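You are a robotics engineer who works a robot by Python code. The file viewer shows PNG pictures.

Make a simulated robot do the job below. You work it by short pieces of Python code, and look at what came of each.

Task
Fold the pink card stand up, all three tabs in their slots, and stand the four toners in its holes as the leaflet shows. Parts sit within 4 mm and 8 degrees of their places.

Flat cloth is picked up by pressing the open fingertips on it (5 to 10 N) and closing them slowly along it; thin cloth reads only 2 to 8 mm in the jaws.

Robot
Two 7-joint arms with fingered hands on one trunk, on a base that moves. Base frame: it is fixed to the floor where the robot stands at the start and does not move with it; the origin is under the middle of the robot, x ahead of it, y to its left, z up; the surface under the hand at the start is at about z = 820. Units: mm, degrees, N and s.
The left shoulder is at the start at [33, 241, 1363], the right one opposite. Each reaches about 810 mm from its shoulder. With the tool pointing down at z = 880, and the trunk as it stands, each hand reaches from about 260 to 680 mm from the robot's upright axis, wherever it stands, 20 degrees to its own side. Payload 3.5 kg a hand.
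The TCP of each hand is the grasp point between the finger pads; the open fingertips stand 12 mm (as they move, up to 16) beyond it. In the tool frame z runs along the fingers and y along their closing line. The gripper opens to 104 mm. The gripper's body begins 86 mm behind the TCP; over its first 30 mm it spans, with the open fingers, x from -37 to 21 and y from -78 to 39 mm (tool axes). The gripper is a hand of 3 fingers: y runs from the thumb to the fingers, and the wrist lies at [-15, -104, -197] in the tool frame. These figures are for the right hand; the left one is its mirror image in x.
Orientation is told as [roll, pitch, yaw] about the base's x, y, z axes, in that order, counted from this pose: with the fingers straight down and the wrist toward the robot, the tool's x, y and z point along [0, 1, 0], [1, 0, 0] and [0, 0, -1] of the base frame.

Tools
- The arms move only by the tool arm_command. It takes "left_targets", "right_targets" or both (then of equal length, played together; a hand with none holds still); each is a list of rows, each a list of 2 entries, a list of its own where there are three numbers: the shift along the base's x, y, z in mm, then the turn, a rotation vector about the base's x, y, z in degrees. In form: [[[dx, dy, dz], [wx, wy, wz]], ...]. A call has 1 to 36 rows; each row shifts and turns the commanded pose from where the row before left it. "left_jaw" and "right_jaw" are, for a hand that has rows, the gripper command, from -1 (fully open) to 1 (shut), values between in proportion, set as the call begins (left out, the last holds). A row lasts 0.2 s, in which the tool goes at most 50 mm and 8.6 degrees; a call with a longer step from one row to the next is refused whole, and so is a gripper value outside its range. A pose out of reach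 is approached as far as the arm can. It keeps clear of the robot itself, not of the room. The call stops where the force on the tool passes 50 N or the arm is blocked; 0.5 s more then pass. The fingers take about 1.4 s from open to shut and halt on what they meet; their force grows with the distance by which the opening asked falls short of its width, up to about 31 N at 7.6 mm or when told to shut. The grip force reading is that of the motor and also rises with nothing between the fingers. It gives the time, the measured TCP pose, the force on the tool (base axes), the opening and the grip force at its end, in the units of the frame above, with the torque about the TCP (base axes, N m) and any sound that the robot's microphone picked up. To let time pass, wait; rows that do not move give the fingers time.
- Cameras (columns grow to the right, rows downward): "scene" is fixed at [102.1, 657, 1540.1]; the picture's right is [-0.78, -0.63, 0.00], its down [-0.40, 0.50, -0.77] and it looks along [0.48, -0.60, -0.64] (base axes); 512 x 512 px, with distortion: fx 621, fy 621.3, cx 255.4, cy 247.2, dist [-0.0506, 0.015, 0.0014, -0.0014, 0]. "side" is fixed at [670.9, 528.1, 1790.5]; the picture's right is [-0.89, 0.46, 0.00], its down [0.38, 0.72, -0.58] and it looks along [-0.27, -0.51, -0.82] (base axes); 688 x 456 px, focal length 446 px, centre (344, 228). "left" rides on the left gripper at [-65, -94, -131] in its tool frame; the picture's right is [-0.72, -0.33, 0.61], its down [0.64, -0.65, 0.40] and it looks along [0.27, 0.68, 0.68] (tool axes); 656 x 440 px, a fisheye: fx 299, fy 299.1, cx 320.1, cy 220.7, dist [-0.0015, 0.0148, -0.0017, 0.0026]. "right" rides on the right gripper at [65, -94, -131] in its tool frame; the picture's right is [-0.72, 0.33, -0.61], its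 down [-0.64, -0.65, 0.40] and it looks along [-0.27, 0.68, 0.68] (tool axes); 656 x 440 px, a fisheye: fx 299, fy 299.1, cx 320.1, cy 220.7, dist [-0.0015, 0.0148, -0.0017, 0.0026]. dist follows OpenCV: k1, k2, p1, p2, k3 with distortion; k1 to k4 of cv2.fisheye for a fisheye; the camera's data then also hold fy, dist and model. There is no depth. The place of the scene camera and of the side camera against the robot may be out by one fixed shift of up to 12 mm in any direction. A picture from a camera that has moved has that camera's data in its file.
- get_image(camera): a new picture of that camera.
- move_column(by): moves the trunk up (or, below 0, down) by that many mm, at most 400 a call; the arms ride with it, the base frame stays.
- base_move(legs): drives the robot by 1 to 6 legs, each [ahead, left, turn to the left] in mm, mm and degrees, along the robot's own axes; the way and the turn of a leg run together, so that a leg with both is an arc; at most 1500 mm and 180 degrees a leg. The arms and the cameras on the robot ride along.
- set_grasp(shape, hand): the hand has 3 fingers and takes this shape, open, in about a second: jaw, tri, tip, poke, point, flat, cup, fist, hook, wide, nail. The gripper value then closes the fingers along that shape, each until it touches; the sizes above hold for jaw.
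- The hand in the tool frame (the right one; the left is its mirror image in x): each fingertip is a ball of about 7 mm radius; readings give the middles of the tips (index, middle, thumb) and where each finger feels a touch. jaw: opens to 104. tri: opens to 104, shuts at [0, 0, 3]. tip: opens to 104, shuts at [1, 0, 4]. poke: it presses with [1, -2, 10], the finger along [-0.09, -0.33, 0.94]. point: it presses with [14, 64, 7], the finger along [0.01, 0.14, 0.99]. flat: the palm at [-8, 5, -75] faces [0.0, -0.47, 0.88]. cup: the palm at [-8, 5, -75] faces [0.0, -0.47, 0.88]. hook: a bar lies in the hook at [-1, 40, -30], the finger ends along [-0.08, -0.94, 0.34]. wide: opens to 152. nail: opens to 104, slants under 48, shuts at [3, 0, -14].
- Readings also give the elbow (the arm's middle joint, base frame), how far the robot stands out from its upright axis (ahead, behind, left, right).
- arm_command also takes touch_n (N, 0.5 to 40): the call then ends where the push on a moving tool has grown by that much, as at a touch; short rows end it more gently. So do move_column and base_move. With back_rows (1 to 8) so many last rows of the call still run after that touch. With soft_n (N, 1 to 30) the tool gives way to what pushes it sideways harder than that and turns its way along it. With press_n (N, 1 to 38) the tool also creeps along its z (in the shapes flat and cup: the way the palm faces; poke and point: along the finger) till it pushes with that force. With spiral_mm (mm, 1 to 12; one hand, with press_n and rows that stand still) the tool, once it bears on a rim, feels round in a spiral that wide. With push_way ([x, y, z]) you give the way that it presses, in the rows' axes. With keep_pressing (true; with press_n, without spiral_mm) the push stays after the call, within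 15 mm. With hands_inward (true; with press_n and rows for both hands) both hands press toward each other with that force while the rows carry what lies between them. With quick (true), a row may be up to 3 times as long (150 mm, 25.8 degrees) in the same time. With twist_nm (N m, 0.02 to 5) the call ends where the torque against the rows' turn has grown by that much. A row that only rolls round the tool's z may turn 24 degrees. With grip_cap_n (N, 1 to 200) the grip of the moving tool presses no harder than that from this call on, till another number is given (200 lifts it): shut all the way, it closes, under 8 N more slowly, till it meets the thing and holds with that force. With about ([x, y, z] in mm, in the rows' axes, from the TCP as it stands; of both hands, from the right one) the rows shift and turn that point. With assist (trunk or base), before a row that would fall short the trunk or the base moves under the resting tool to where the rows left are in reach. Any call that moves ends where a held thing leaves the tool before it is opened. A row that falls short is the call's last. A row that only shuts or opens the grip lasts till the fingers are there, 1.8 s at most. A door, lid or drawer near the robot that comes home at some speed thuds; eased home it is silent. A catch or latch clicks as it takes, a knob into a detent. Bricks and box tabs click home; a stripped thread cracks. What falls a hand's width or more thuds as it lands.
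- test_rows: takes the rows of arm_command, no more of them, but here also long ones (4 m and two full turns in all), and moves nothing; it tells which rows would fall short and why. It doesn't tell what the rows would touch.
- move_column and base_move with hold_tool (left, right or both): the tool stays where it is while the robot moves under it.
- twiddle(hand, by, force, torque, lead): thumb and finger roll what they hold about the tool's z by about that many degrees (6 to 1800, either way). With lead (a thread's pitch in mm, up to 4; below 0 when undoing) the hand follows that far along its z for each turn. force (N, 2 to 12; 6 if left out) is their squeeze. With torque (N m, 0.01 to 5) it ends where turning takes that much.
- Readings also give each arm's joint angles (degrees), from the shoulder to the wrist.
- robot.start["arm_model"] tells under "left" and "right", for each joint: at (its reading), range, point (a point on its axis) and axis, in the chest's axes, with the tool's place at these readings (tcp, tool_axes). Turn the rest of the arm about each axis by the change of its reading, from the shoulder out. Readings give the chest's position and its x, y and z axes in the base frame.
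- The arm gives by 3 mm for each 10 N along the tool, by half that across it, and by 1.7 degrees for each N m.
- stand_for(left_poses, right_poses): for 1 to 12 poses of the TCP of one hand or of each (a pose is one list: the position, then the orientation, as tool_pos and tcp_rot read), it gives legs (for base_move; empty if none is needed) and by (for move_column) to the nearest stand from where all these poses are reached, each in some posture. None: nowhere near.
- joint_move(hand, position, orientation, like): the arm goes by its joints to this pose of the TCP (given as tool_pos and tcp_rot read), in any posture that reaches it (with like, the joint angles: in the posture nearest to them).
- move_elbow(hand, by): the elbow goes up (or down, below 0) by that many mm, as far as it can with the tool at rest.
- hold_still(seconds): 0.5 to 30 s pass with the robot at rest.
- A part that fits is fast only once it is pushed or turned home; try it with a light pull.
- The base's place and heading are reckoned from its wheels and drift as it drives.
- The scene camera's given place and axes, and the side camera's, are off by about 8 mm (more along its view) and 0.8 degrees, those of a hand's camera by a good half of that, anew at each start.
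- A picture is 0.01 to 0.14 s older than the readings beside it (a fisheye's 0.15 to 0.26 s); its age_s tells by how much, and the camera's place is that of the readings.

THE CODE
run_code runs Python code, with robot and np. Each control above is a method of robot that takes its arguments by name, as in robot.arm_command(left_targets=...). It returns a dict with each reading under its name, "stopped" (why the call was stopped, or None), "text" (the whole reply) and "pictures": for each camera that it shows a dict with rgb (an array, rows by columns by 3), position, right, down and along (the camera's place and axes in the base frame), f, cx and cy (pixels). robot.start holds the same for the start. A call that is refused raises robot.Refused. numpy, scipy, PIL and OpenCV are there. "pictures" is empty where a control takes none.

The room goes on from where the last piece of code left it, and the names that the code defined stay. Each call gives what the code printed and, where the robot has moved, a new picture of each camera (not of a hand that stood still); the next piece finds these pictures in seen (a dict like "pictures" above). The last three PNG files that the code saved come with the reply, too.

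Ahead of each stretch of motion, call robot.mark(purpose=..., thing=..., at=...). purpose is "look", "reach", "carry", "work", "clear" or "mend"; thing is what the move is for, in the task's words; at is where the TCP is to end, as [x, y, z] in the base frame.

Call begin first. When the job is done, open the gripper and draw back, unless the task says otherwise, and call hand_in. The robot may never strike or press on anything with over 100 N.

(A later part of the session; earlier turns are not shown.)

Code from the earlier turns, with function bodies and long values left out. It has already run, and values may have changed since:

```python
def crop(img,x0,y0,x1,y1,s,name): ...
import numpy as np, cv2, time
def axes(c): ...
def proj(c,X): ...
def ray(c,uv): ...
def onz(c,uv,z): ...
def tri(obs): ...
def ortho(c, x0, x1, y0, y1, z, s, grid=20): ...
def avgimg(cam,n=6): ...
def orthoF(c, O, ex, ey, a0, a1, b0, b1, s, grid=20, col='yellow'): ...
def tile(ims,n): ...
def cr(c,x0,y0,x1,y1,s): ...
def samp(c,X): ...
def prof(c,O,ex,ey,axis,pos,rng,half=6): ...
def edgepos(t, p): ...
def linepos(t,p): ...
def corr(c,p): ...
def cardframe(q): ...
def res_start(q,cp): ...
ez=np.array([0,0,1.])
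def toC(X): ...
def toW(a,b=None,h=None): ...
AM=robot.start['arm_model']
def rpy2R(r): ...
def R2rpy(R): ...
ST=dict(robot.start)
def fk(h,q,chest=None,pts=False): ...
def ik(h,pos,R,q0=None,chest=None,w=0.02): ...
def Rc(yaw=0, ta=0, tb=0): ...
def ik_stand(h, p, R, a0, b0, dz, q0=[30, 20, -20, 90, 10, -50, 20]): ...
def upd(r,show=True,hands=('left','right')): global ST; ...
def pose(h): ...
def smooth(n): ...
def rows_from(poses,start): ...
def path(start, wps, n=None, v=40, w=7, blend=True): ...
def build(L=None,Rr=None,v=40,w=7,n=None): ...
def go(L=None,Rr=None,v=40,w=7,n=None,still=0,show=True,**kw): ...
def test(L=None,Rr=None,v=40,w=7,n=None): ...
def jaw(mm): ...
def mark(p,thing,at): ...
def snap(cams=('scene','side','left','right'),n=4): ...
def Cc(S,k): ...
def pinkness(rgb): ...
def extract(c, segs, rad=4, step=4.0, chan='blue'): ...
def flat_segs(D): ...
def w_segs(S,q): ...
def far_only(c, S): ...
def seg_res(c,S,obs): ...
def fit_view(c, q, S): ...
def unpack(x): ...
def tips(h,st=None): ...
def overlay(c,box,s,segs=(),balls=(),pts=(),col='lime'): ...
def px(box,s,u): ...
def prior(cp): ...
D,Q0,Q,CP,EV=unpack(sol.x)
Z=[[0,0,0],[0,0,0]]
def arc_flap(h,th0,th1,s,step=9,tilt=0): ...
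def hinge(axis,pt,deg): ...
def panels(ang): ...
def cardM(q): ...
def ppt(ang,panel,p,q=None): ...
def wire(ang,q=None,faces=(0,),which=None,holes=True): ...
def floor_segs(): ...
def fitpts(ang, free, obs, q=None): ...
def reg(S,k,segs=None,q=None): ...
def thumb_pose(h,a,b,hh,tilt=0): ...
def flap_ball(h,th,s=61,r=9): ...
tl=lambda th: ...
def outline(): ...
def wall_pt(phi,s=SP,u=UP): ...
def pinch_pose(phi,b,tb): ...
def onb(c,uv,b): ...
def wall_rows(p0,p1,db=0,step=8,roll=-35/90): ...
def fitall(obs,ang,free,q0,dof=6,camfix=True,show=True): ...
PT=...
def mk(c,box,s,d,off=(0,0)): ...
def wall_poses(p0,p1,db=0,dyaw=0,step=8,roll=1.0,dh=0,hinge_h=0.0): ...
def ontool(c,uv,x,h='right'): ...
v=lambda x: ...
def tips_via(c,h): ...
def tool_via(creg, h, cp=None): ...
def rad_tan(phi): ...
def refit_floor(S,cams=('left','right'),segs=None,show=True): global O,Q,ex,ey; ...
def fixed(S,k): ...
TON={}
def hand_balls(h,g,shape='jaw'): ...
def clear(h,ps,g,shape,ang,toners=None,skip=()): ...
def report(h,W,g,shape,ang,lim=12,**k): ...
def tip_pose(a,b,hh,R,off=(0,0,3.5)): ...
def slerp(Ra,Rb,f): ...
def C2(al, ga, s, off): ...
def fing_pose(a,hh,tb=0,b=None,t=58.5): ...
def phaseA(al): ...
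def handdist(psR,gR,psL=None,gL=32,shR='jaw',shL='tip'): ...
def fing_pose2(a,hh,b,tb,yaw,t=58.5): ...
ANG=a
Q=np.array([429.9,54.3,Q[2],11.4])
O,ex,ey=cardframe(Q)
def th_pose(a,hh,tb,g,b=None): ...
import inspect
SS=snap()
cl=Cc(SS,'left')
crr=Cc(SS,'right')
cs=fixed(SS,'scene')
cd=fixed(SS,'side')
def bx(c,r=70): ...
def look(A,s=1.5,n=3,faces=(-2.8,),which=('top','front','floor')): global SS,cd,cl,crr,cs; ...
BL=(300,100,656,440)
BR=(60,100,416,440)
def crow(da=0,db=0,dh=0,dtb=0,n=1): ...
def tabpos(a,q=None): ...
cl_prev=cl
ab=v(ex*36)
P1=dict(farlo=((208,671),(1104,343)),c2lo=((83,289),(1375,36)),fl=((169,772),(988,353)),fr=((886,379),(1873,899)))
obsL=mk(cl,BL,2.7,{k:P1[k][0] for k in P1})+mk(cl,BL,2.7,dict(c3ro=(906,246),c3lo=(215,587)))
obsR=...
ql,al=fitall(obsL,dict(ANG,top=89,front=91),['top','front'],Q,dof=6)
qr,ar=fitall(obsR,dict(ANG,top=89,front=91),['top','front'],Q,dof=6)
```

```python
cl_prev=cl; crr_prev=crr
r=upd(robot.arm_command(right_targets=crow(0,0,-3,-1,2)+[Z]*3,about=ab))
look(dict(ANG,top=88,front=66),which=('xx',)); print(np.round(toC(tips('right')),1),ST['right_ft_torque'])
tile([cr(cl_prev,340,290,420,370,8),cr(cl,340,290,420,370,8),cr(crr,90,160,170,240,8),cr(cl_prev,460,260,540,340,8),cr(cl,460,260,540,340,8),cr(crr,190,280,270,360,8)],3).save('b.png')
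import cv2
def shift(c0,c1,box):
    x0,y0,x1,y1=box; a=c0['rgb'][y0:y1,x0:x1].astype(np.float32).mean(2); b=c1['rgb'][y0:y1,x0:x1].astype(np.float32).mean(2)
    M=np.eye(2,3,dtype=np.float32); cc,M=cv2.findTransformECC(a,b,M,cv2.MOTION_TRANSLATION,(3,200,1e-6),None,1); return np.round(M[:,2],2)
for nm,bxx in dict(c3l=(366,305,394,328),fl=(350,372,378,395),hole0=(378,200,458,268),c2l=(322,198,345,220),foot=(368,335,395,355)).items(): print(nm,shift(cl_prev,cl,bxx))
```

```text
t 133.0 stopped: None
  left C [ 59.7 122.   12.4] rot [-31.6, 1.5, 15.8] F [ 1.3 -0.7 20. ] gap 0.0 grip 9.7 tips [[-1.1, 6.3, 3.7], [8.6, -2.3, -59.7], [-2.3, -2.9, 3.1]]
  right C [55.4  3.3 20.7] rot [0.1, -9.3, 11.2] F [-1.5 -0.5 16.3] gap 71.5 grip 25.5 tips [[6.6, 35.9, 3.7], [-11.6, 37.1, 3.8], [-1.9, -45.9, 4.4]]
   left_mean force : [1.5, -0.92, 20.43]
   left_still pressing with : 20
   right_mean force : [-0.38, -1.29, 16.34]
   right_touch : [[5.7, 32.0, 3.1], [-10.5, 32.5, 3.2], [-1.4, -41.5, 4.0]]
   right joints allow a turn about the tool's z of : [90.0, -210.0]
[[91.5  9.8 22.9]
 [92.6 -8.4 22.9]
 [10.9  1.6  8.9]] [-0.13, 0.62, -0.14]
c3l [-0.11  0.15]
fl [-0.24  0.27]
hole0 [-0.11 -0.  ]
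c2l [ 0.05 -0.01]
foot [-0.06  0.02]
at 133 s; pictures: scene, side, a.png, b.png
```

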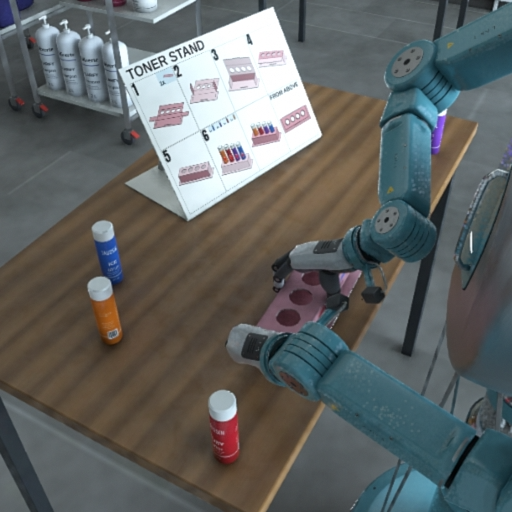

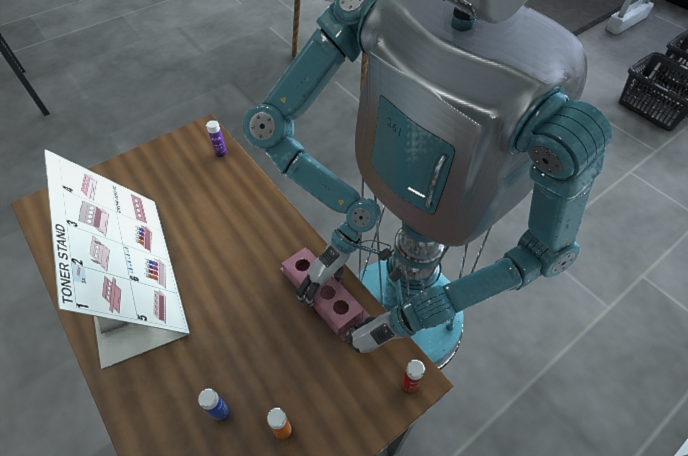

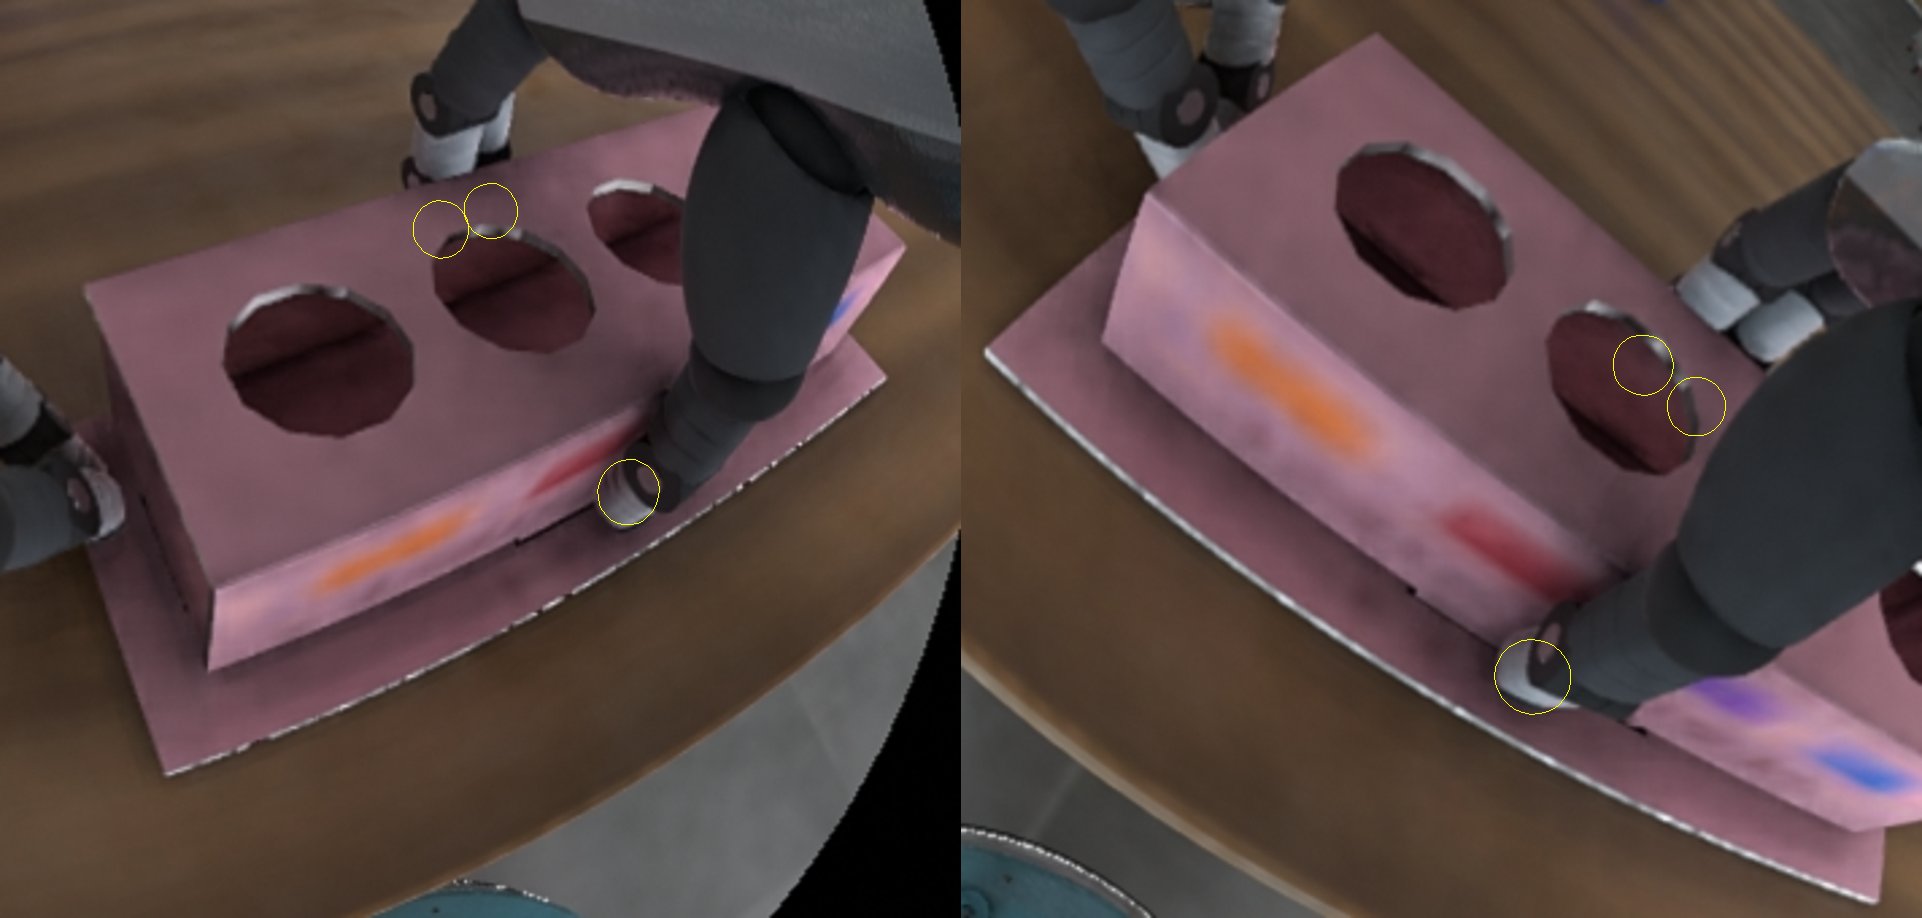

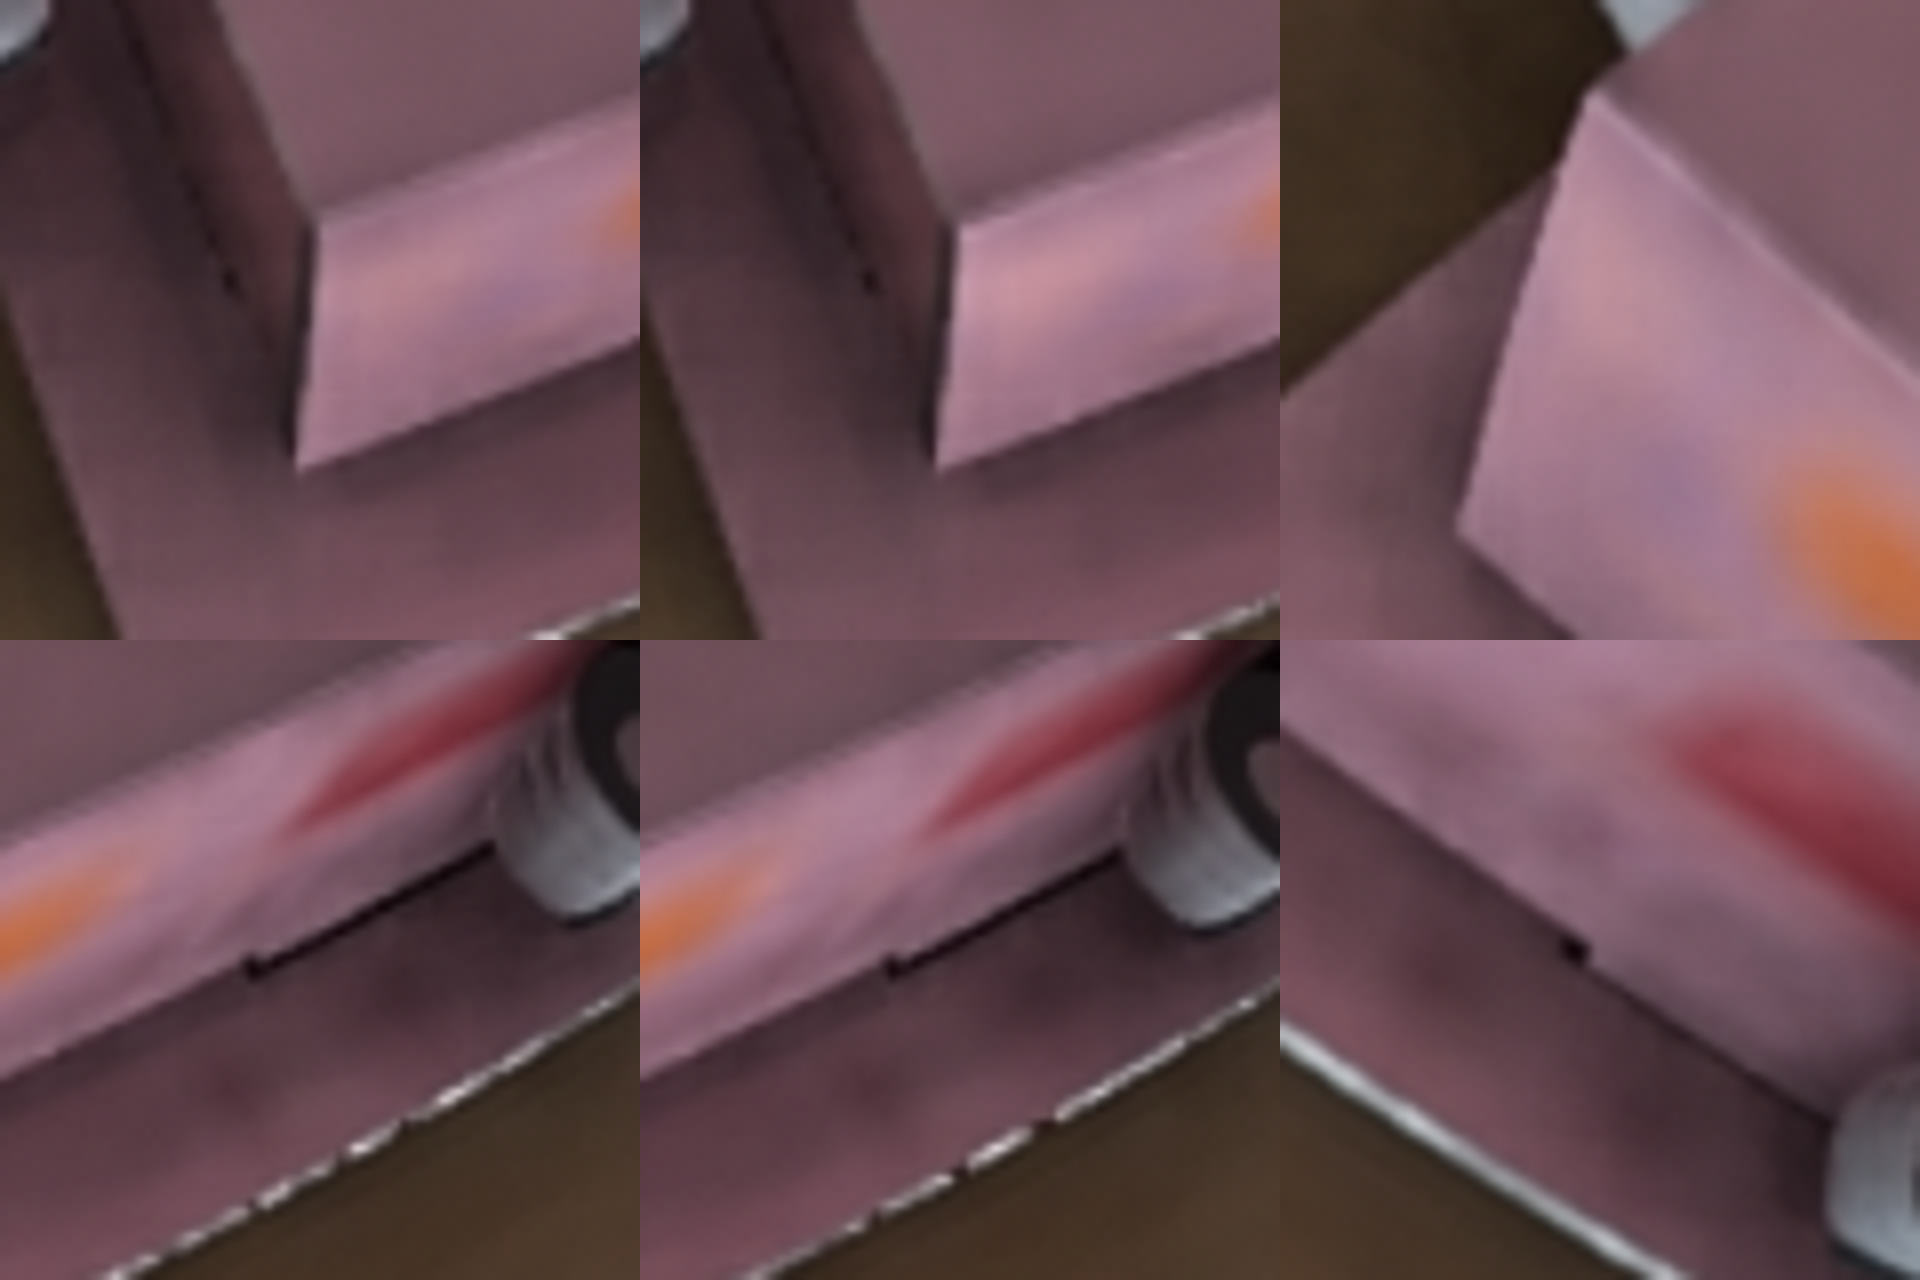

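```python
ANG.update(top=90,front=92.5)
am=robot.start['arm_model']
print(am['left'])
print(TON, ST['chest position'], ST['left_joint angles'], ST['right_joint angles'])
```

```text
{'at': [0.87, 15.99, -9.36, 143.81, 6.71, -103.31, 18.86], 'range': [[-66.0, 170.0], [-23.0, 147.0], [-147.0, 147.0], [2.0, 144.0], [-164.0, 164.0], [-115.0, 115.0], [-172.0, 172.0]], 'point': [[20.0, 173.5, 0.0], [20.0, 240.5, 0.0], [21.3, 265.4, -87.0], [52.8, 319.1, -290.7], [126.8, 292.1, -240.2], [234.9, 232.6, -96.7], [269.5, 232.6, -139.4]], 'axis': [[0.0, -1.0, 0.0], [0.9999, 0.0, 0.0152], [-0.0147, -0.2755, 0.9612], [-0.1584, -0.9485, -0.2743], [-0.5711, 0.3146, -0.7582], [-0.2515, -0.9463, -0.2033], [-0.6289, 0.0002, 0.7775]], 'slides': [False, False, False, False, False, False, False], 'tcp': [346.1, 217.4, -290.2], 'tool_axes': [[0.0001, 1.0, -0.0001], [0.9994, -0.0001, 0.0344], [0.0344, -0.0001, -0.9994]]}
{'blue': array([783.83888599, 210.43624282, 934.02401921]), 'orange': array([684.46257336, 300.91736643, 933.70365435]), 'red': array([412.02377316, 342.16148833, 933.39056448]), 'purple': array([ 542.51649997, -510.05260507,  933.0575758 ])} [150.6, -7.9, 1303.8] [-12.0, 12.0, -11.0, 110.6, 25.3, -49.5, 23.2] [58.9, 9.2, -114.5, 101.7, 4.9, -90.3, 115.0]
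at 133 s; pictures: none, as the robot has not moved
```

```python
q,a=fitall(obsL+obsR,ANG,[],Q,dof=3)
Qn=np.array([q[0],q[1],Q[2],q[3]]); print(Qn)
def setQ(q):
    global Q,O,ex,ey
    Q=np.array(q[:4],float); O=Q[:3].copy(); t=np.radians(Q[3]); ex=np.array([np.cos(t),np.sin(t),0]); ey=np.array([-np.sin(t),np.cos(t),0])
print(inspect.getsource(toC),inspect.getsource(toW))
setQ(Qn)
HB=dict(orange=72.3,red=24.1,purple=-24.1,blue=-72.3)
def marg(h,q):
    rg=np.array(AM[h]['range']); return np.minimum(q-rg[:,0],rg[:,1]-q)
def chk(h,p,R,q0=None,dz=0):
    ch=np.array(ST['chest position'])+[0,0,dz]; q,e=ik(h,p,R,q0,ch); return q,e
for lean in(0,15,25):
    print('lean',lean)
    for n,h in(('blue','left'),('orange','left'),('red','left'),('purple','right')):
        sg=-1 if h=='left' else 1; out=[]
        for yaw in(-75,-60,-45,-30,-15,0,15,30,45,60):
            R=rpy2R([sg*lean,0,yaw]); ok=[]
            for z in(920,975):
                q,e=chk(h,np.r_[TON[n][:2],z],R); ok.append(e<1.5)
            out.append(f"{yaw}:{'ok' if all(ok) else '--'}({q[3]:.0f},{q[5]:.0f})")
        print(' ',n,' '.join(out))
        out=[]
        for dy in(-30,-15,0,15,30):
            R=rpy2R([sg*lean,0,Q[3]+dy]); q,e=chk(h,toW(51.2,HB[n],100),R); q2,e2=chk(h,toW(51.2,HB[n],165),R,q); out.append(f"{dy}:{e:.0f},{e2:.0f} {np.round(q2).astype(int).tolist()}")
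        print('    place',' | '.join(out))
```

```text
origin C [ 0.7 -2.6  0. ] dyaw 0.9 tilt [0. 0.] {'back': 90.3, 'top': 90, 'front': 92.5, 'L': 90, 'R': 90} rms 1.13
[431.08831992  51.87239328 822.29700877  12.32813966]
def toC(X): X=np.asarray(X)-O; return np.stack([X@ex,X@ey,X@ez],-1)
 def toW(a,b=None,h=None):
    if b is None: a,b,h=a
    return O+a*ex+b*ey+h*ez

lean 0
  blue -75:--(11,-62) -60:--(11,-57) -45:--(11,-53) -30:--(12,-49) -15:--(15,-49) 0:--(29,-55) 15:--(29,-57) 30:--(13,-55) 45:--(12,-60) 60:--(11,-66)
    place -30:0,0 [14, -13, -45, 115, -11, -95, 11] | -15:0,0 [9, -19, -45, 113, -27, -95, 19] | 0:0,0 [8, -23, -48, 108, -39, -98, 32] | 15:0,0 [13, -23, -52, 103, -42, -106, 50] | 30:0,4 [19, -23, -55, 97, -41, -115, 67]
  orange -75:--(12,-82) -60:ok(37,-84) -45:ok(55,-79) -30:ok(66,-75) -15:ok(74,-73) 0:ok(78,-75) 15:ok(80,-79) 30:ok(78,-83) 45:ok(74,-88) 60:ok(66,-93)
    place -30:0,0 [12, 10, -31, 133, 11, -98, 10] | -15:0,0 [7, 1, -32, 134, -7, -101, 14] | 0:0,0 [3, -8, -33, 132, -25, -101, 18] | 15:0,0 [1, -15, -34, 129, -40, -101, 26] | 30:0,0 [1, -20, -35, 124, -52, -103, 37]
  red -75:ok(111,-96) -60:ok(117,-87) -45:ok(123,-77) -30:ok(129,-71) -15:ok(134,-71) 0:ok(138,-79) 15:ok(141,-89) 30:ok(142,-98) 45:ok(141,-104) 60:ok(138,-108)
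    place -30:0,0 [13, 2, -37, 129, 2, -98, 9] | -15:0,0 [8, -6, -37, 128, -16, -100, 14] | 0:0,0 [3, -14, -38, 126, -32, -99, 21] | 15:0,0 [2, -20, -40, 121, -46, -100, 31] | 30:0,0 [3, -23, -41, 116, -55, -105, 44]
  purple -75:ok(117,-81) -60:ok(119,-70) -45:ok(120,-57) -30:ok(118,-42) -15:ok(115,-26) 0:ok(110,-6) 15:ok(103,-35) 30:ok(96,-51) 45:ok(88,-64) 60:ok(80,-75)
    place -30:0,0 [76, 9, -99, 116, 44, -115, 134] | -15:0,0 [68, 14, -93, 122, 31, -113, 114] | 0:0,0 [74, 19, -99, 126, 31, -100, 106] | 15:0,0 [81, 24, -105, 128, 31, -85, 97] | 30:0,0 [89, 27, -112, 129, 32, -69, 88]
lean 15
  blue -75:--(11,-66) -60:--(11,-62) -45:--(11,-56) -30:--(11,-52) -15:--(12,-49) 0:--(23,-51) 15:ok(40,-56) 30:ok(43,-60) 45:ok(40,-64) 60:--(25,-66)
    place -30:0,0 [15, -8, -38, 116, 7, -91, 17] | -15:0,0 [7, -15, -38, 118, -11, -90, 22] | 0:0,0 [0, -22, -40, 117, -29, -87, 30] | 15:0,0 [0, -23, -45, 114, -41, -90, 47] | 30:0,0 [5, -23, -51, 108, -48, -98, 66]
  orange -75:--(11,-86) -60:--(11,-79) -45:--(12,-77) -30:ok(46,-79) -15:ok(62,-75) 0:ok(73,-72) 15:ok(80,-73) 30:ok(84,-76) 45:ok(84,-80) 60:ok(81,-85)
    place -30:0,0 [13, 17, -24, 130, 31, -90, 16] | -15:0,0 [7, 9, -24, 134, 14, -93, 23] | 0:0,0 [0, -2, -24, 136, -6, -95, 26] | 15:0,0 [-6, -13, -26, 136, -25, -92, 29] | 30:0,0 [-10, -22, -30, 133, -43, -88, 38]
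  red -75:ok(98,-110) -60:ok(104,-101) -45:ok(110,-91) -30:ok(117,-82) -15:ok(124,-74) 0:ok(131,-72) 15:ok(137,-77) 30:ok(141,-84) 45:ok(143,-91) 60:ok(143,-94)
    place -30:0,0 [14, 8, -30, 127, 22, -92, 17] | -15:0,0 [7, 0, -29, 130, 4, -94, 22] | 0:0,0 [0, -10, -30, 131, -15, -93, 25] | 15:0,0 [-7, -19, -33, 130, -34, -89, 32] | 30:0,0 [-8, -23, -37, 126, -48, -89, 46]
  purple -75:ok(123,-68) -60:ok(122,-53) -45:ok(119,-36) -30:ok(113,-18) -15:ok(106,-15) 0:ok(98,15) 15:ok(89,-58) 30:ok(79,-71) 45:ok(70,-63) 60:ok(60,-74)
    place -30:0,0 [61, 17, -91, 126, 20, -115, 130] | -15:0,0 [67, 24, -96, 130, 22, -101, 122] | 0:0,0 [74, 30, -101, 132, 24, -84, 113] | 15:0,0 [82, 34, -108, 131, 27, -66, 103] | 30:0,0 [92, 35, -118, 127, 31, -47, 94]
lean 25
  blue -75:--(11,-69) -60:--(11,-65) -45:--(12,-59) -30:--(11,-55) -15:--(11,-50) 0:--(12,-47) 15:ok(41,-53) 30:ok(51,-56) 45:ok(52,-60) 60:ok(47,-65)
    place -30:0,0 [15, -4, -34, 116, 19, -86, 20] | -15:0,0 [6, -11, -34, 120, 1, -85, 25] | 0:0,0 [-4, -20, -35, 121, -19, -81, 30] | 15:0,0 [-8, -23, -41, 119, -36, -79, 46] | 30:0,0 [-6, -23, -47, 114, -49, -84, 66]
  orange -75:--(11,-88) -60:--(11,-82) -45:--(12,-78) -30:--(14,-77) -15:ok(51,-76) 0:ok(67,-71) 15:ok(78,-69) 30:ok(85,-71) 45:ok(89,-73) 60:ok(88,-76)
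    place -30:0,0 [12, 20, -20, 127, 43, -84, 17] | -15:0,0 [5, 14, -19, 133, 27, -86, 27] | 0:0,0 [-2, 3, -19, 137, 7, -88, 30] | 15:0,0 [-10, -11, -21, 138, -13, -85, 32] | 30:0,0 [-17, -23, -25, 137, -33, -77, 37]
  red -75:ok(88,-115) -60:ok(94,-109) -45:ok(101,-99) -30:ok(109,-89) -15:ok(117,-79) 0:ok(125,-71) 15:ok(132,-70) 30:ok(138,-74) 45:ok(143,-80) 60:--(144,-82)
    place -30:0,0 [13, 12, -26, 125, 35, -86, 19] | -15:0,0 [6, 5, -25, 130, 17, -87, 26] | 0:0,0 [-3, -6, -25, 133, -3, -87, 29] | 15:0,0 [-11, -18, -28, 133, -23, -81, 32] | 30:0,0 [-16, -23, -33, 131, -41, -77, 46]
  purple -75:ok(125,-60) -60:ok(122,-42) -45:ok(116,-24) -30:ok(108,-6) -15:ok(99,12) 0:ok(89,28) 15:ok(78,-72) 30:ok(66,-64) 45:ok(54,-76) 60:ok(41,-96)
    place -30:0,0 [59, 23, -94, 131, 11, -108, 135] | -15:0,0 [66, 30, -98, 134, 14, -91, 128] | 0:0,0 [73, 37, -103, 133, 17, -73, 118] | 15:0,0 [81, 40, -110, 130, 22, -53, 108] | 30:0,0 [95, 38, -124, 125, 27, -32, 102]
at 133 s; pictures: none, as the robot has not moved
```

```python
cl_prev=cl
mark('clear','pink card stand',toW(56,0,85))
r=upd(robot.arm_command(right_targets=crow(0,0,4.5,1.4,1),about=ab))
r=upd(robot.arm_command(right_targets=[Z]+crow(0,0,3,0,1)+crow(0,0,10,1,1)+crow(0,-2,22,1.5,1)+crow(0,-6,25,1.5,1),right_jaw=-1.0,grip_cap_n=10))
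look(ANG,which=('xx',))
for nm,bxx in dict(c3l=(366,305,394,328),fl=(350,372,378,395),hole0=(378,200,458,268),c2l=(322,198,345,220),foot=(368,335,395,355)).items(): print(nm,shift(cl_prev,cl,bxx))
tile([cr(cl_prev,340,290,420,370,8),cr(cl,340,290,420,370,8),cr(cl,320,190,400,340,4.2),cr(cl_prev,460,260,540,340,8),cr(cl,460,260,540,340,8),cr(cl,510,220,590,300,8)],3).save('b.png')
```

```text
t 133.6 stopped: None
  left C [ 61.  123.7  12.4] rot [-31.6, 1.5, 15.8] F [ 1.2 -0.8 20. ] gap 0.0 grip 10.1 tips [[-1.1, 6.3, 3.7], [8.6, -2.3, -59.7], [-2.3, -2.9, 3.1]]
  right C [54.9  4.9 21.2] rot [0.2, -8.5, 11.2] F [-1.5 -1.2  5.7] gap 71.4 grip 24.6 tips [[6.6, 35.9, 3.7], [-11.6, 37.1, 3.8], [-1.9, -45.9, 4.4]]
   left_still pressing with : 20
   right_touch : [[5.4, 32.3, 4.1], [-11.4, 32.8, 4.2], [-1.1, -40.9, 3.8]]
   right joints allow a turn about the tool's z of : [90.0, -210.0]
t 140.8 stopped: None
  left C [ 61.  123.7  12.4] rot [-31.6, 1.6, 15.9] F [-0.2 -1.  20.7] gap 0.0 grip 9.8 tips [[-1.1, 6.3, 3.7], [8.6, -2.3, -59.7], [-2.3, -2.9, 3.1]]
  right C [55.8 -4.2 81.6] rot [-0.3, -4.9, 11.6] F [0.3 1.7 0. ] gap 96.3 grip 0.1 tips [[5.2, 59.1, 3.0], [-10.8, 58.9, 3.9], [0.1, -58.9, 0.9]]
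   left_still pressing with : 20
   right joints allow a turn about the tool's z of : [70.0, -100.0]
c3l [ 0.22 -0.08]
fl [ 0.31 -0.06]
hole0 [-0.15 -0.39]
c2l [-0.25 -0.2 ]
foot [ 0.47 -0.12]
at 143 s; pictures: scene, right, side, a.png, b.png
```

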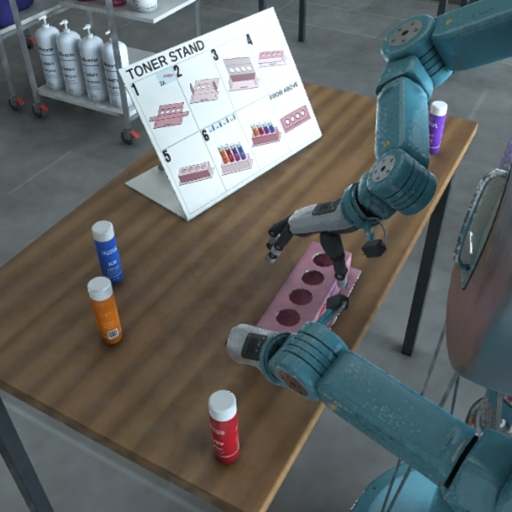

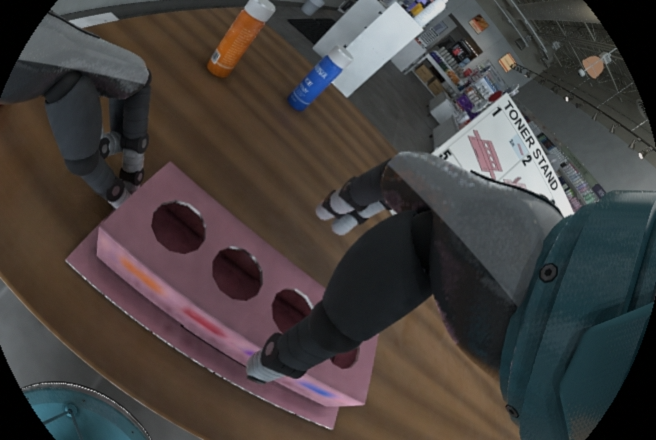

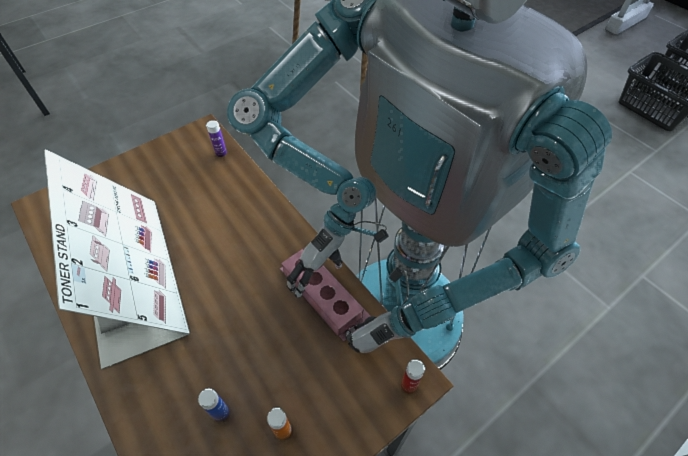

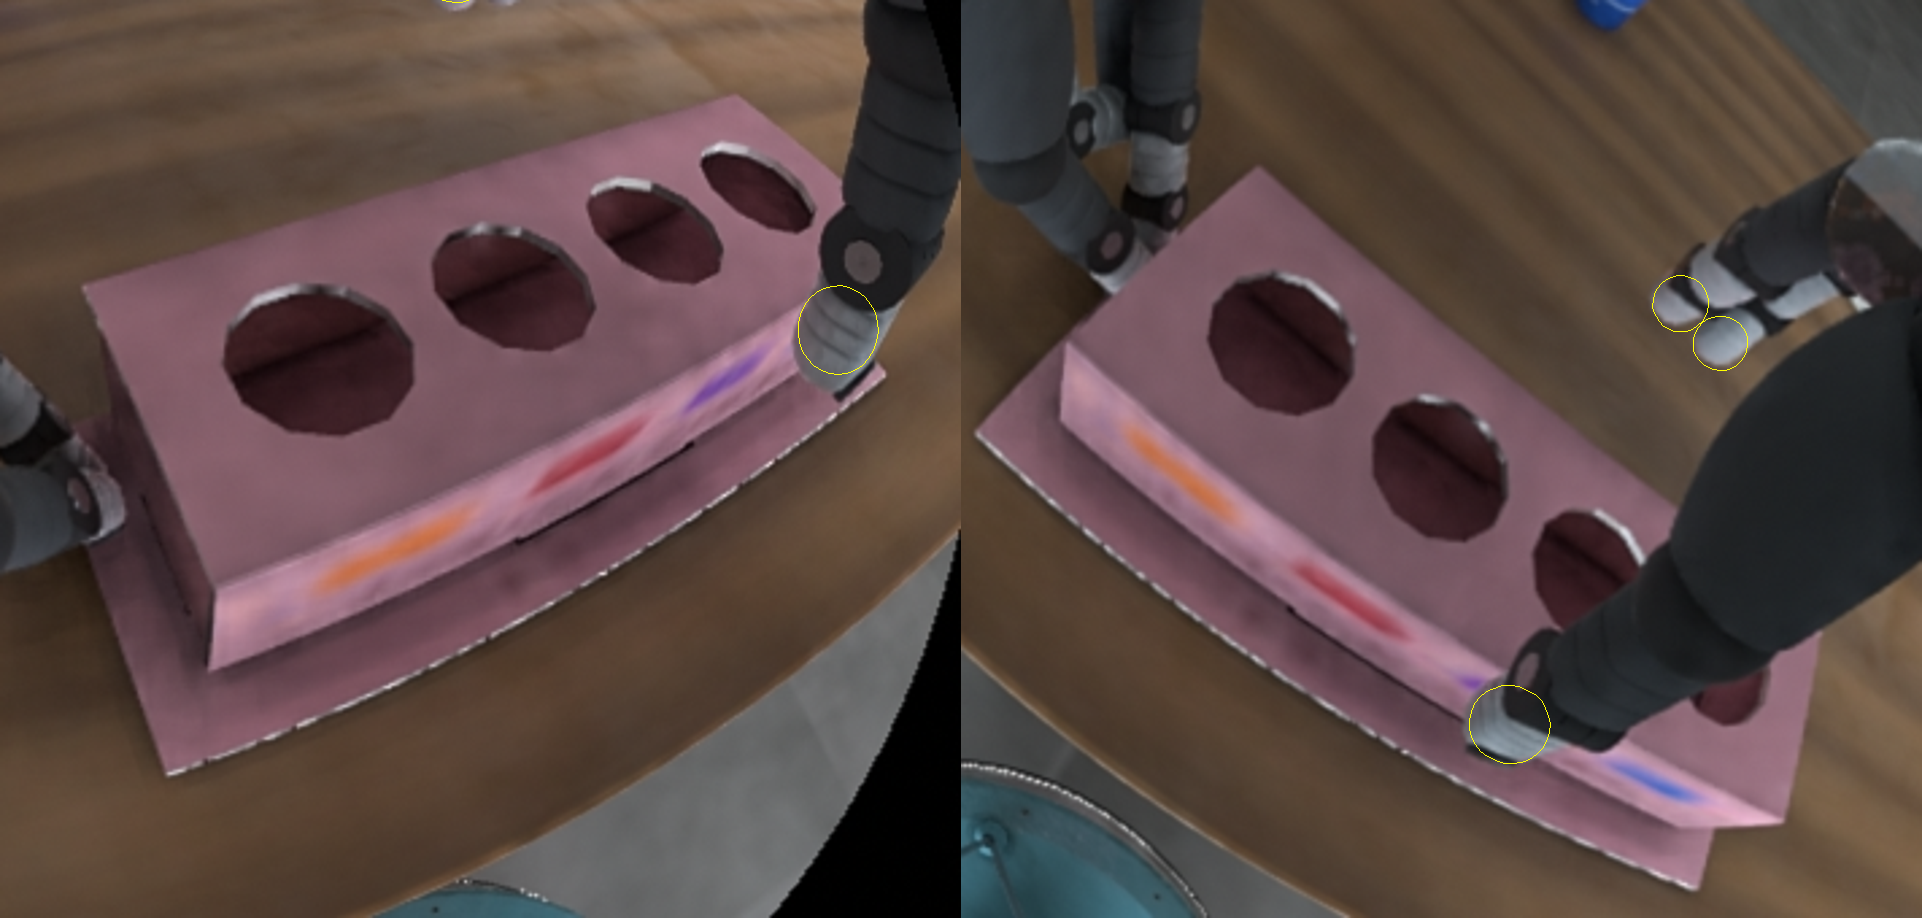

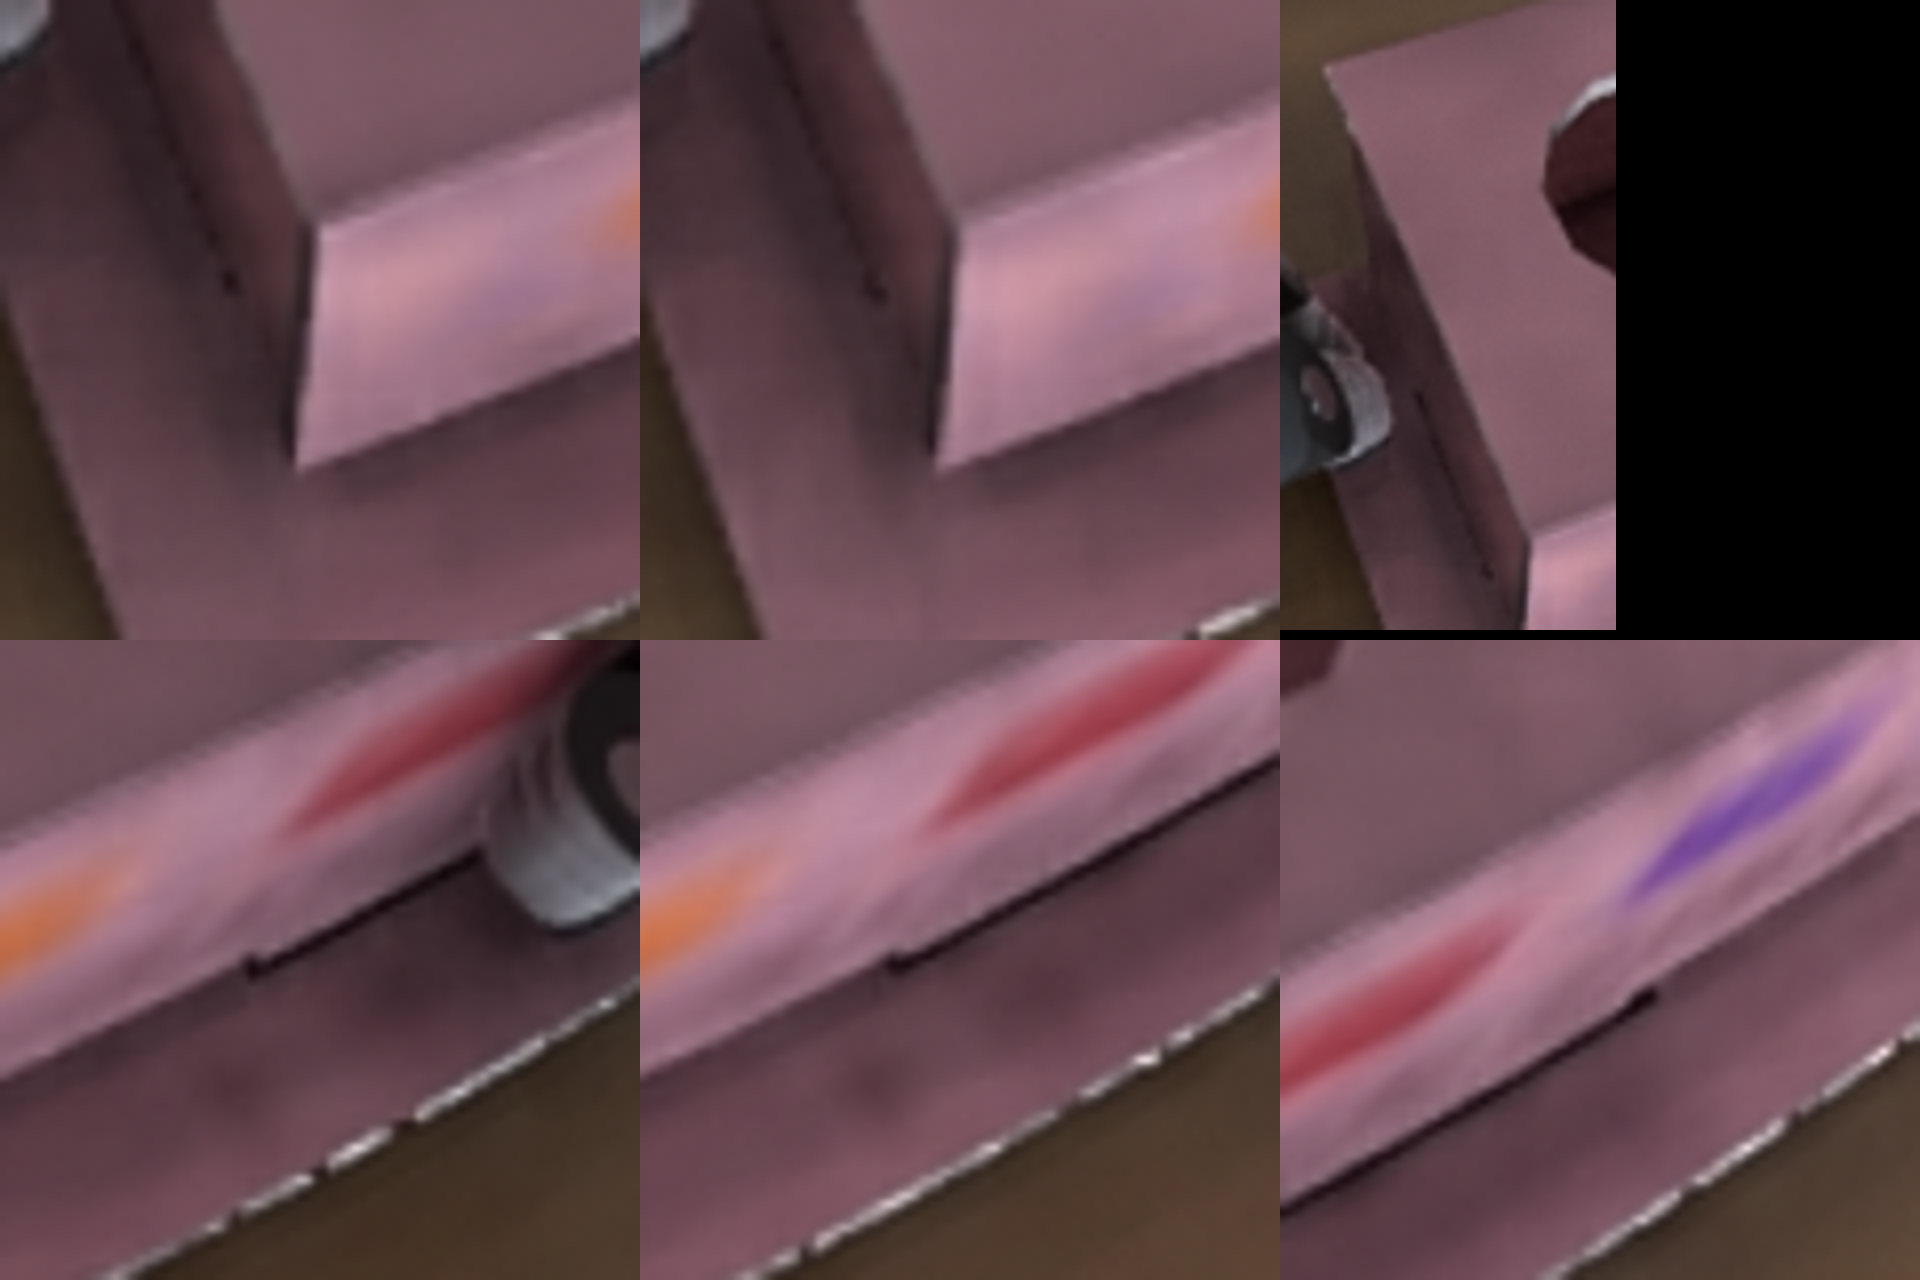

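```python
print(ST['right_joint angles'],ST['right_elbow'],ST['chest position'])
ZT=819.6; HT=113.8; GD=12.0   # table, toner height, grasp depth under the cap's top
def Rg(h,yaw,lean=15): return rpy2R([(-lean if h=='left' else lean),0,yaw])
def OFF(h): return np.array([2.2 if h=='left' else -2.2,0.8,3.5])
def gp(h,xy,z,yaw,lean=15):
    R=Rg(h,yaw,lean); return (np.r_[xy[0],xy[1],z]-R@OFF(h),R)
zg=ZT+HT-GD
pL,RL=pose('left'); pR,RR=pose('right')
YB=28; YP=-25
WL=[(pL+ez*30+ey*10,RL),(pL+ez*110+ey*10+ex*50,Rg('left',18,24)),gp('left',(690,205),zg+62,YB-3,17),gp('left',TON['blue'],zg+42,YB)]
WR=[(pR+ez*45-ey*50+ex*15,Rg('right',8,4)),gp('right',(530,-330),zg+62,-14,12),gp('right',TON['purple'],zg+42,YP)]
a=build(WL,WR,v=42,w=7); n=len(a['left_targets']); print(n)
PL=path(pose('left'),WL,n,42,7); PR=path(pose('right'),WR,n,42,7)
report('left',PL,0,'tip',ANG,lim=25); report('right',PR,70,'jaw',ANG,lim=25)
print(robot.test_rows(**a)['text'])
print(robot.test_rows(**build(WL+[gp('left',TON['blue'],zg,YB)],WR+[gp('right',TON['purple'],zg,YP)]))['text'])
```

```text
[64.8, 13.6, -107.9, 113.2, 14.8, -94.8, 109.4] [485.8, -227.7, 1151.8] [151.3, -7.5, 1304.0]
18
0 [ 61. 128.  25.] {'floor': 14.6, 'back': 18.9, 'top': 16.7, 'L': 11.3, 'table': 17.1}
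1 [ 61. 133.  40.] {'back': 23.1, 'top': 15.2, 'L': 16.5}
2 [ 70. 134.  57.] {'back': 21.8, 'top': 17.0, 'L': 19.7}
3 [ 82. 134.  76.] {}
4 [ 94. 134.  96.] {}
5 [108. 134. 118.] {}
6 [131. 129. 127.] {}
7 [157. 123. 134.] {}
8 [184. 117. 140.] {}
9 [211. 110. 147.] {}
10 [237. 104. 153.] {}
11 [262.  98. 160.] {}
12 [287.  93. 165.] {}
13 [310.  89. 160.] {}
14 [331.  86. 155.] {}
15 [350.  83. 151.] {}
16 [365.  80. 148.] {}
17 [378.  78. 145.] {'blue': 22.4}
0 [ 60. -18.  94.] {}
1 [ 65. -36. 110.] {}
2 [ 70. -57. 127.] {}
3 [ 65. -88. 130.] {}
4 [  59. -123.  134.] {}
5 [  53. -160.  139.] {}
6 [  47. -198.  143.] {}
7 [  40. -238.  147.] {}
8 [  34. -279.  152.] {}
9 [  27. -319.  157.] {}
10 [  21. -359.  161.] {}
11 [  14. -398.  164.] {}
12 [   9. -435.  160.] {}
13 [   4. -469.  156.] {}
14 [  -1. -501.  153.] {}
15 [  -5. -529.  150.] {}
16 [  -8. -552.  147.] {}
17 [ -11. -571.  145.] {}
every row is in reach
left fingertips at the last pose, as now bent (base frame): [[785.0, 209.0, 953.0], [768.0, 228.0, 1012.0], [778.0, 205.0, 954.0]]
right fingertips at the last pose, as now bent (base frame): [[598.0, -527.0, 964.0], [591.0, -542.0, 959.0], [488.0, -483.0, 965.0]]
every row is in reach
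left fingertips at the last pose, as now bent (base frame): [[786.0, 210.0, 911.0], [768.0, 228.0, 970.0], [778.0, 205.0, 912.0]]
right fingertips at the last pose, as now bent (base frame): [[598.0, -527.0, 922.0], [591.0, -542.0, 916.0], [489.0, -483.0, 922.0]]
at 145 s; pictures: scene, side
```

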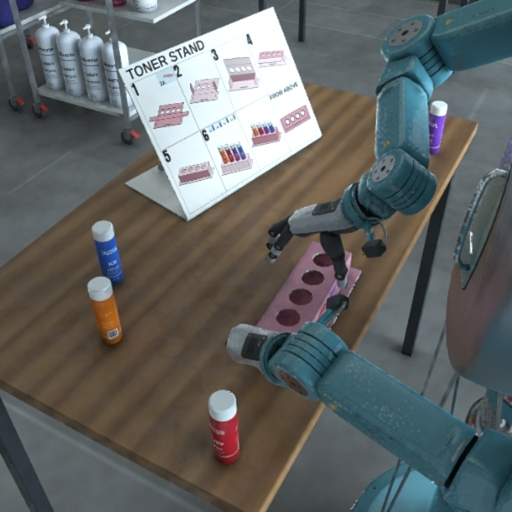

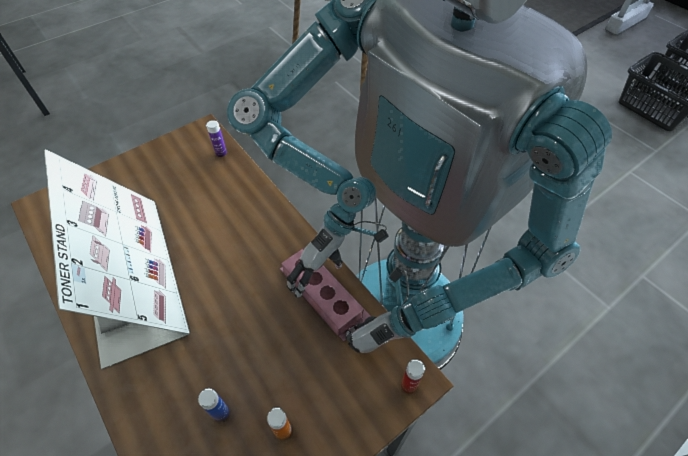

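```python
mark('reach','blue toner and purple toner',WL[-1][0])
r=upd(robot.arm_command(**a,right_jaw=jaw(64)))
r=upd(robot.set_grasp(shape='jaw',hand='left'))
def views(n=3):
    global SS,cl,crr,cs,cd
    SS=snap(n=n); cl=Cc(SS,'left'); crr=Cc(SS,'right'); cs=fixed(SS,'scene'); cd=fixed(SS,'side')
def circ(C,r,ax=(0,0,1),n=24):
    ax=np.array(ax,float); ax/=np.linalg.norm(ax); u=np.cross(ax,[1,0,0]); u/=np.linalg.norm(u); w=np.cross(ax,u); t=np.linspace(0,2*np.pi,n+1)[:,None]
    P=np.asarray(C)+r*(np.cos(t)*u+np.sin(t)*w); return [('c',P[i],P[i+1]) for i in range(n)]
def tonw(top,bot,r=15.7): ax=np.asarray(top)-bot; return circ(top,r,ax)+circ(bot,r,ax)
def around(c,X,w,h): u=proj(c,np.asarray(X)[None])[0]; return (int(u[0]-w/2),int(u[1]-h/2),int(u[0]+w/2),int(u[1]+h/2))
views()
ims=[]
for c,n_ in((cl,'blue'),(crr,'purple')):
    b=around(c,TON[n_]-[0,0,45],160,160); print(b); ims.append(overlay(c,b,6,tonw(TON[n_],np.r_[TON[n_][:2],ZT])))
tile(ims,2).save('a.png'); print(ST['left_tool_pos'],WL[-1][0],ST['right_tool_pos'],WR[-1][0],ST['chest position'])
```

```text
t 149.6 stopped: None
  left C [372.1  79.6 133.2] rot [-14.3, 1.0, 28.2] F [ 0.3 -0.4  0.7] gap 0.0 grip 9.9 tips [[-1.1, 6.3, 3.7], [8.3, -2.3, -58.6], [0.0, -3.4, 1.7]]
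  right C [ -11.7 -570.2  142.1] rot [15.1, 0.0, -25.0] F [-1.  -0.5  0. ] gap 63.2 grip 0.0 tips [[6.1, 39.1, 3.8], [-11.1, 39.5, 5.5], [0.2, -39.9, 2.8]]
   left joints allow a turn about the tool's z of : [40.0, -20.0]
   right joints allow a turn about the tool's z of : [150.0, -360.0]
t 150.5 stopped: None
  left C [372.4  79.9 133.2] rot [-14.2, 1.0, 28.4] F [0.1 0.2 0. ] gap 95.4 grip 0.1 tips [[-5.3, 54.6, 4.3], [10.7, 53.0, 4.2], [-0.1, -56.2, 2.6]]
  right C [ -11.4 -570.3  142.1] rot [15.1, 0.0, -25.0] F [-0.  -0.5  0.6] gap 63.2 grip 0.2 tips [[6.1, 39.1, 3.8], [-11.1, 39.5, 5.5], [0.2, -39.9, 2.8]]
(278, 228, 438, 388)
(192, 235, 352, 395)
[777.8, 209.4, 955.5] [783.70489364 208.98420221 967.35014229] [541.7, -507.7, 964.4] [ 542.30669731 -508.60956705  967.35014229] [152.1, -7.8, 1304.9]
at 151 s; pictures: scene, right, left, side, a.png
```

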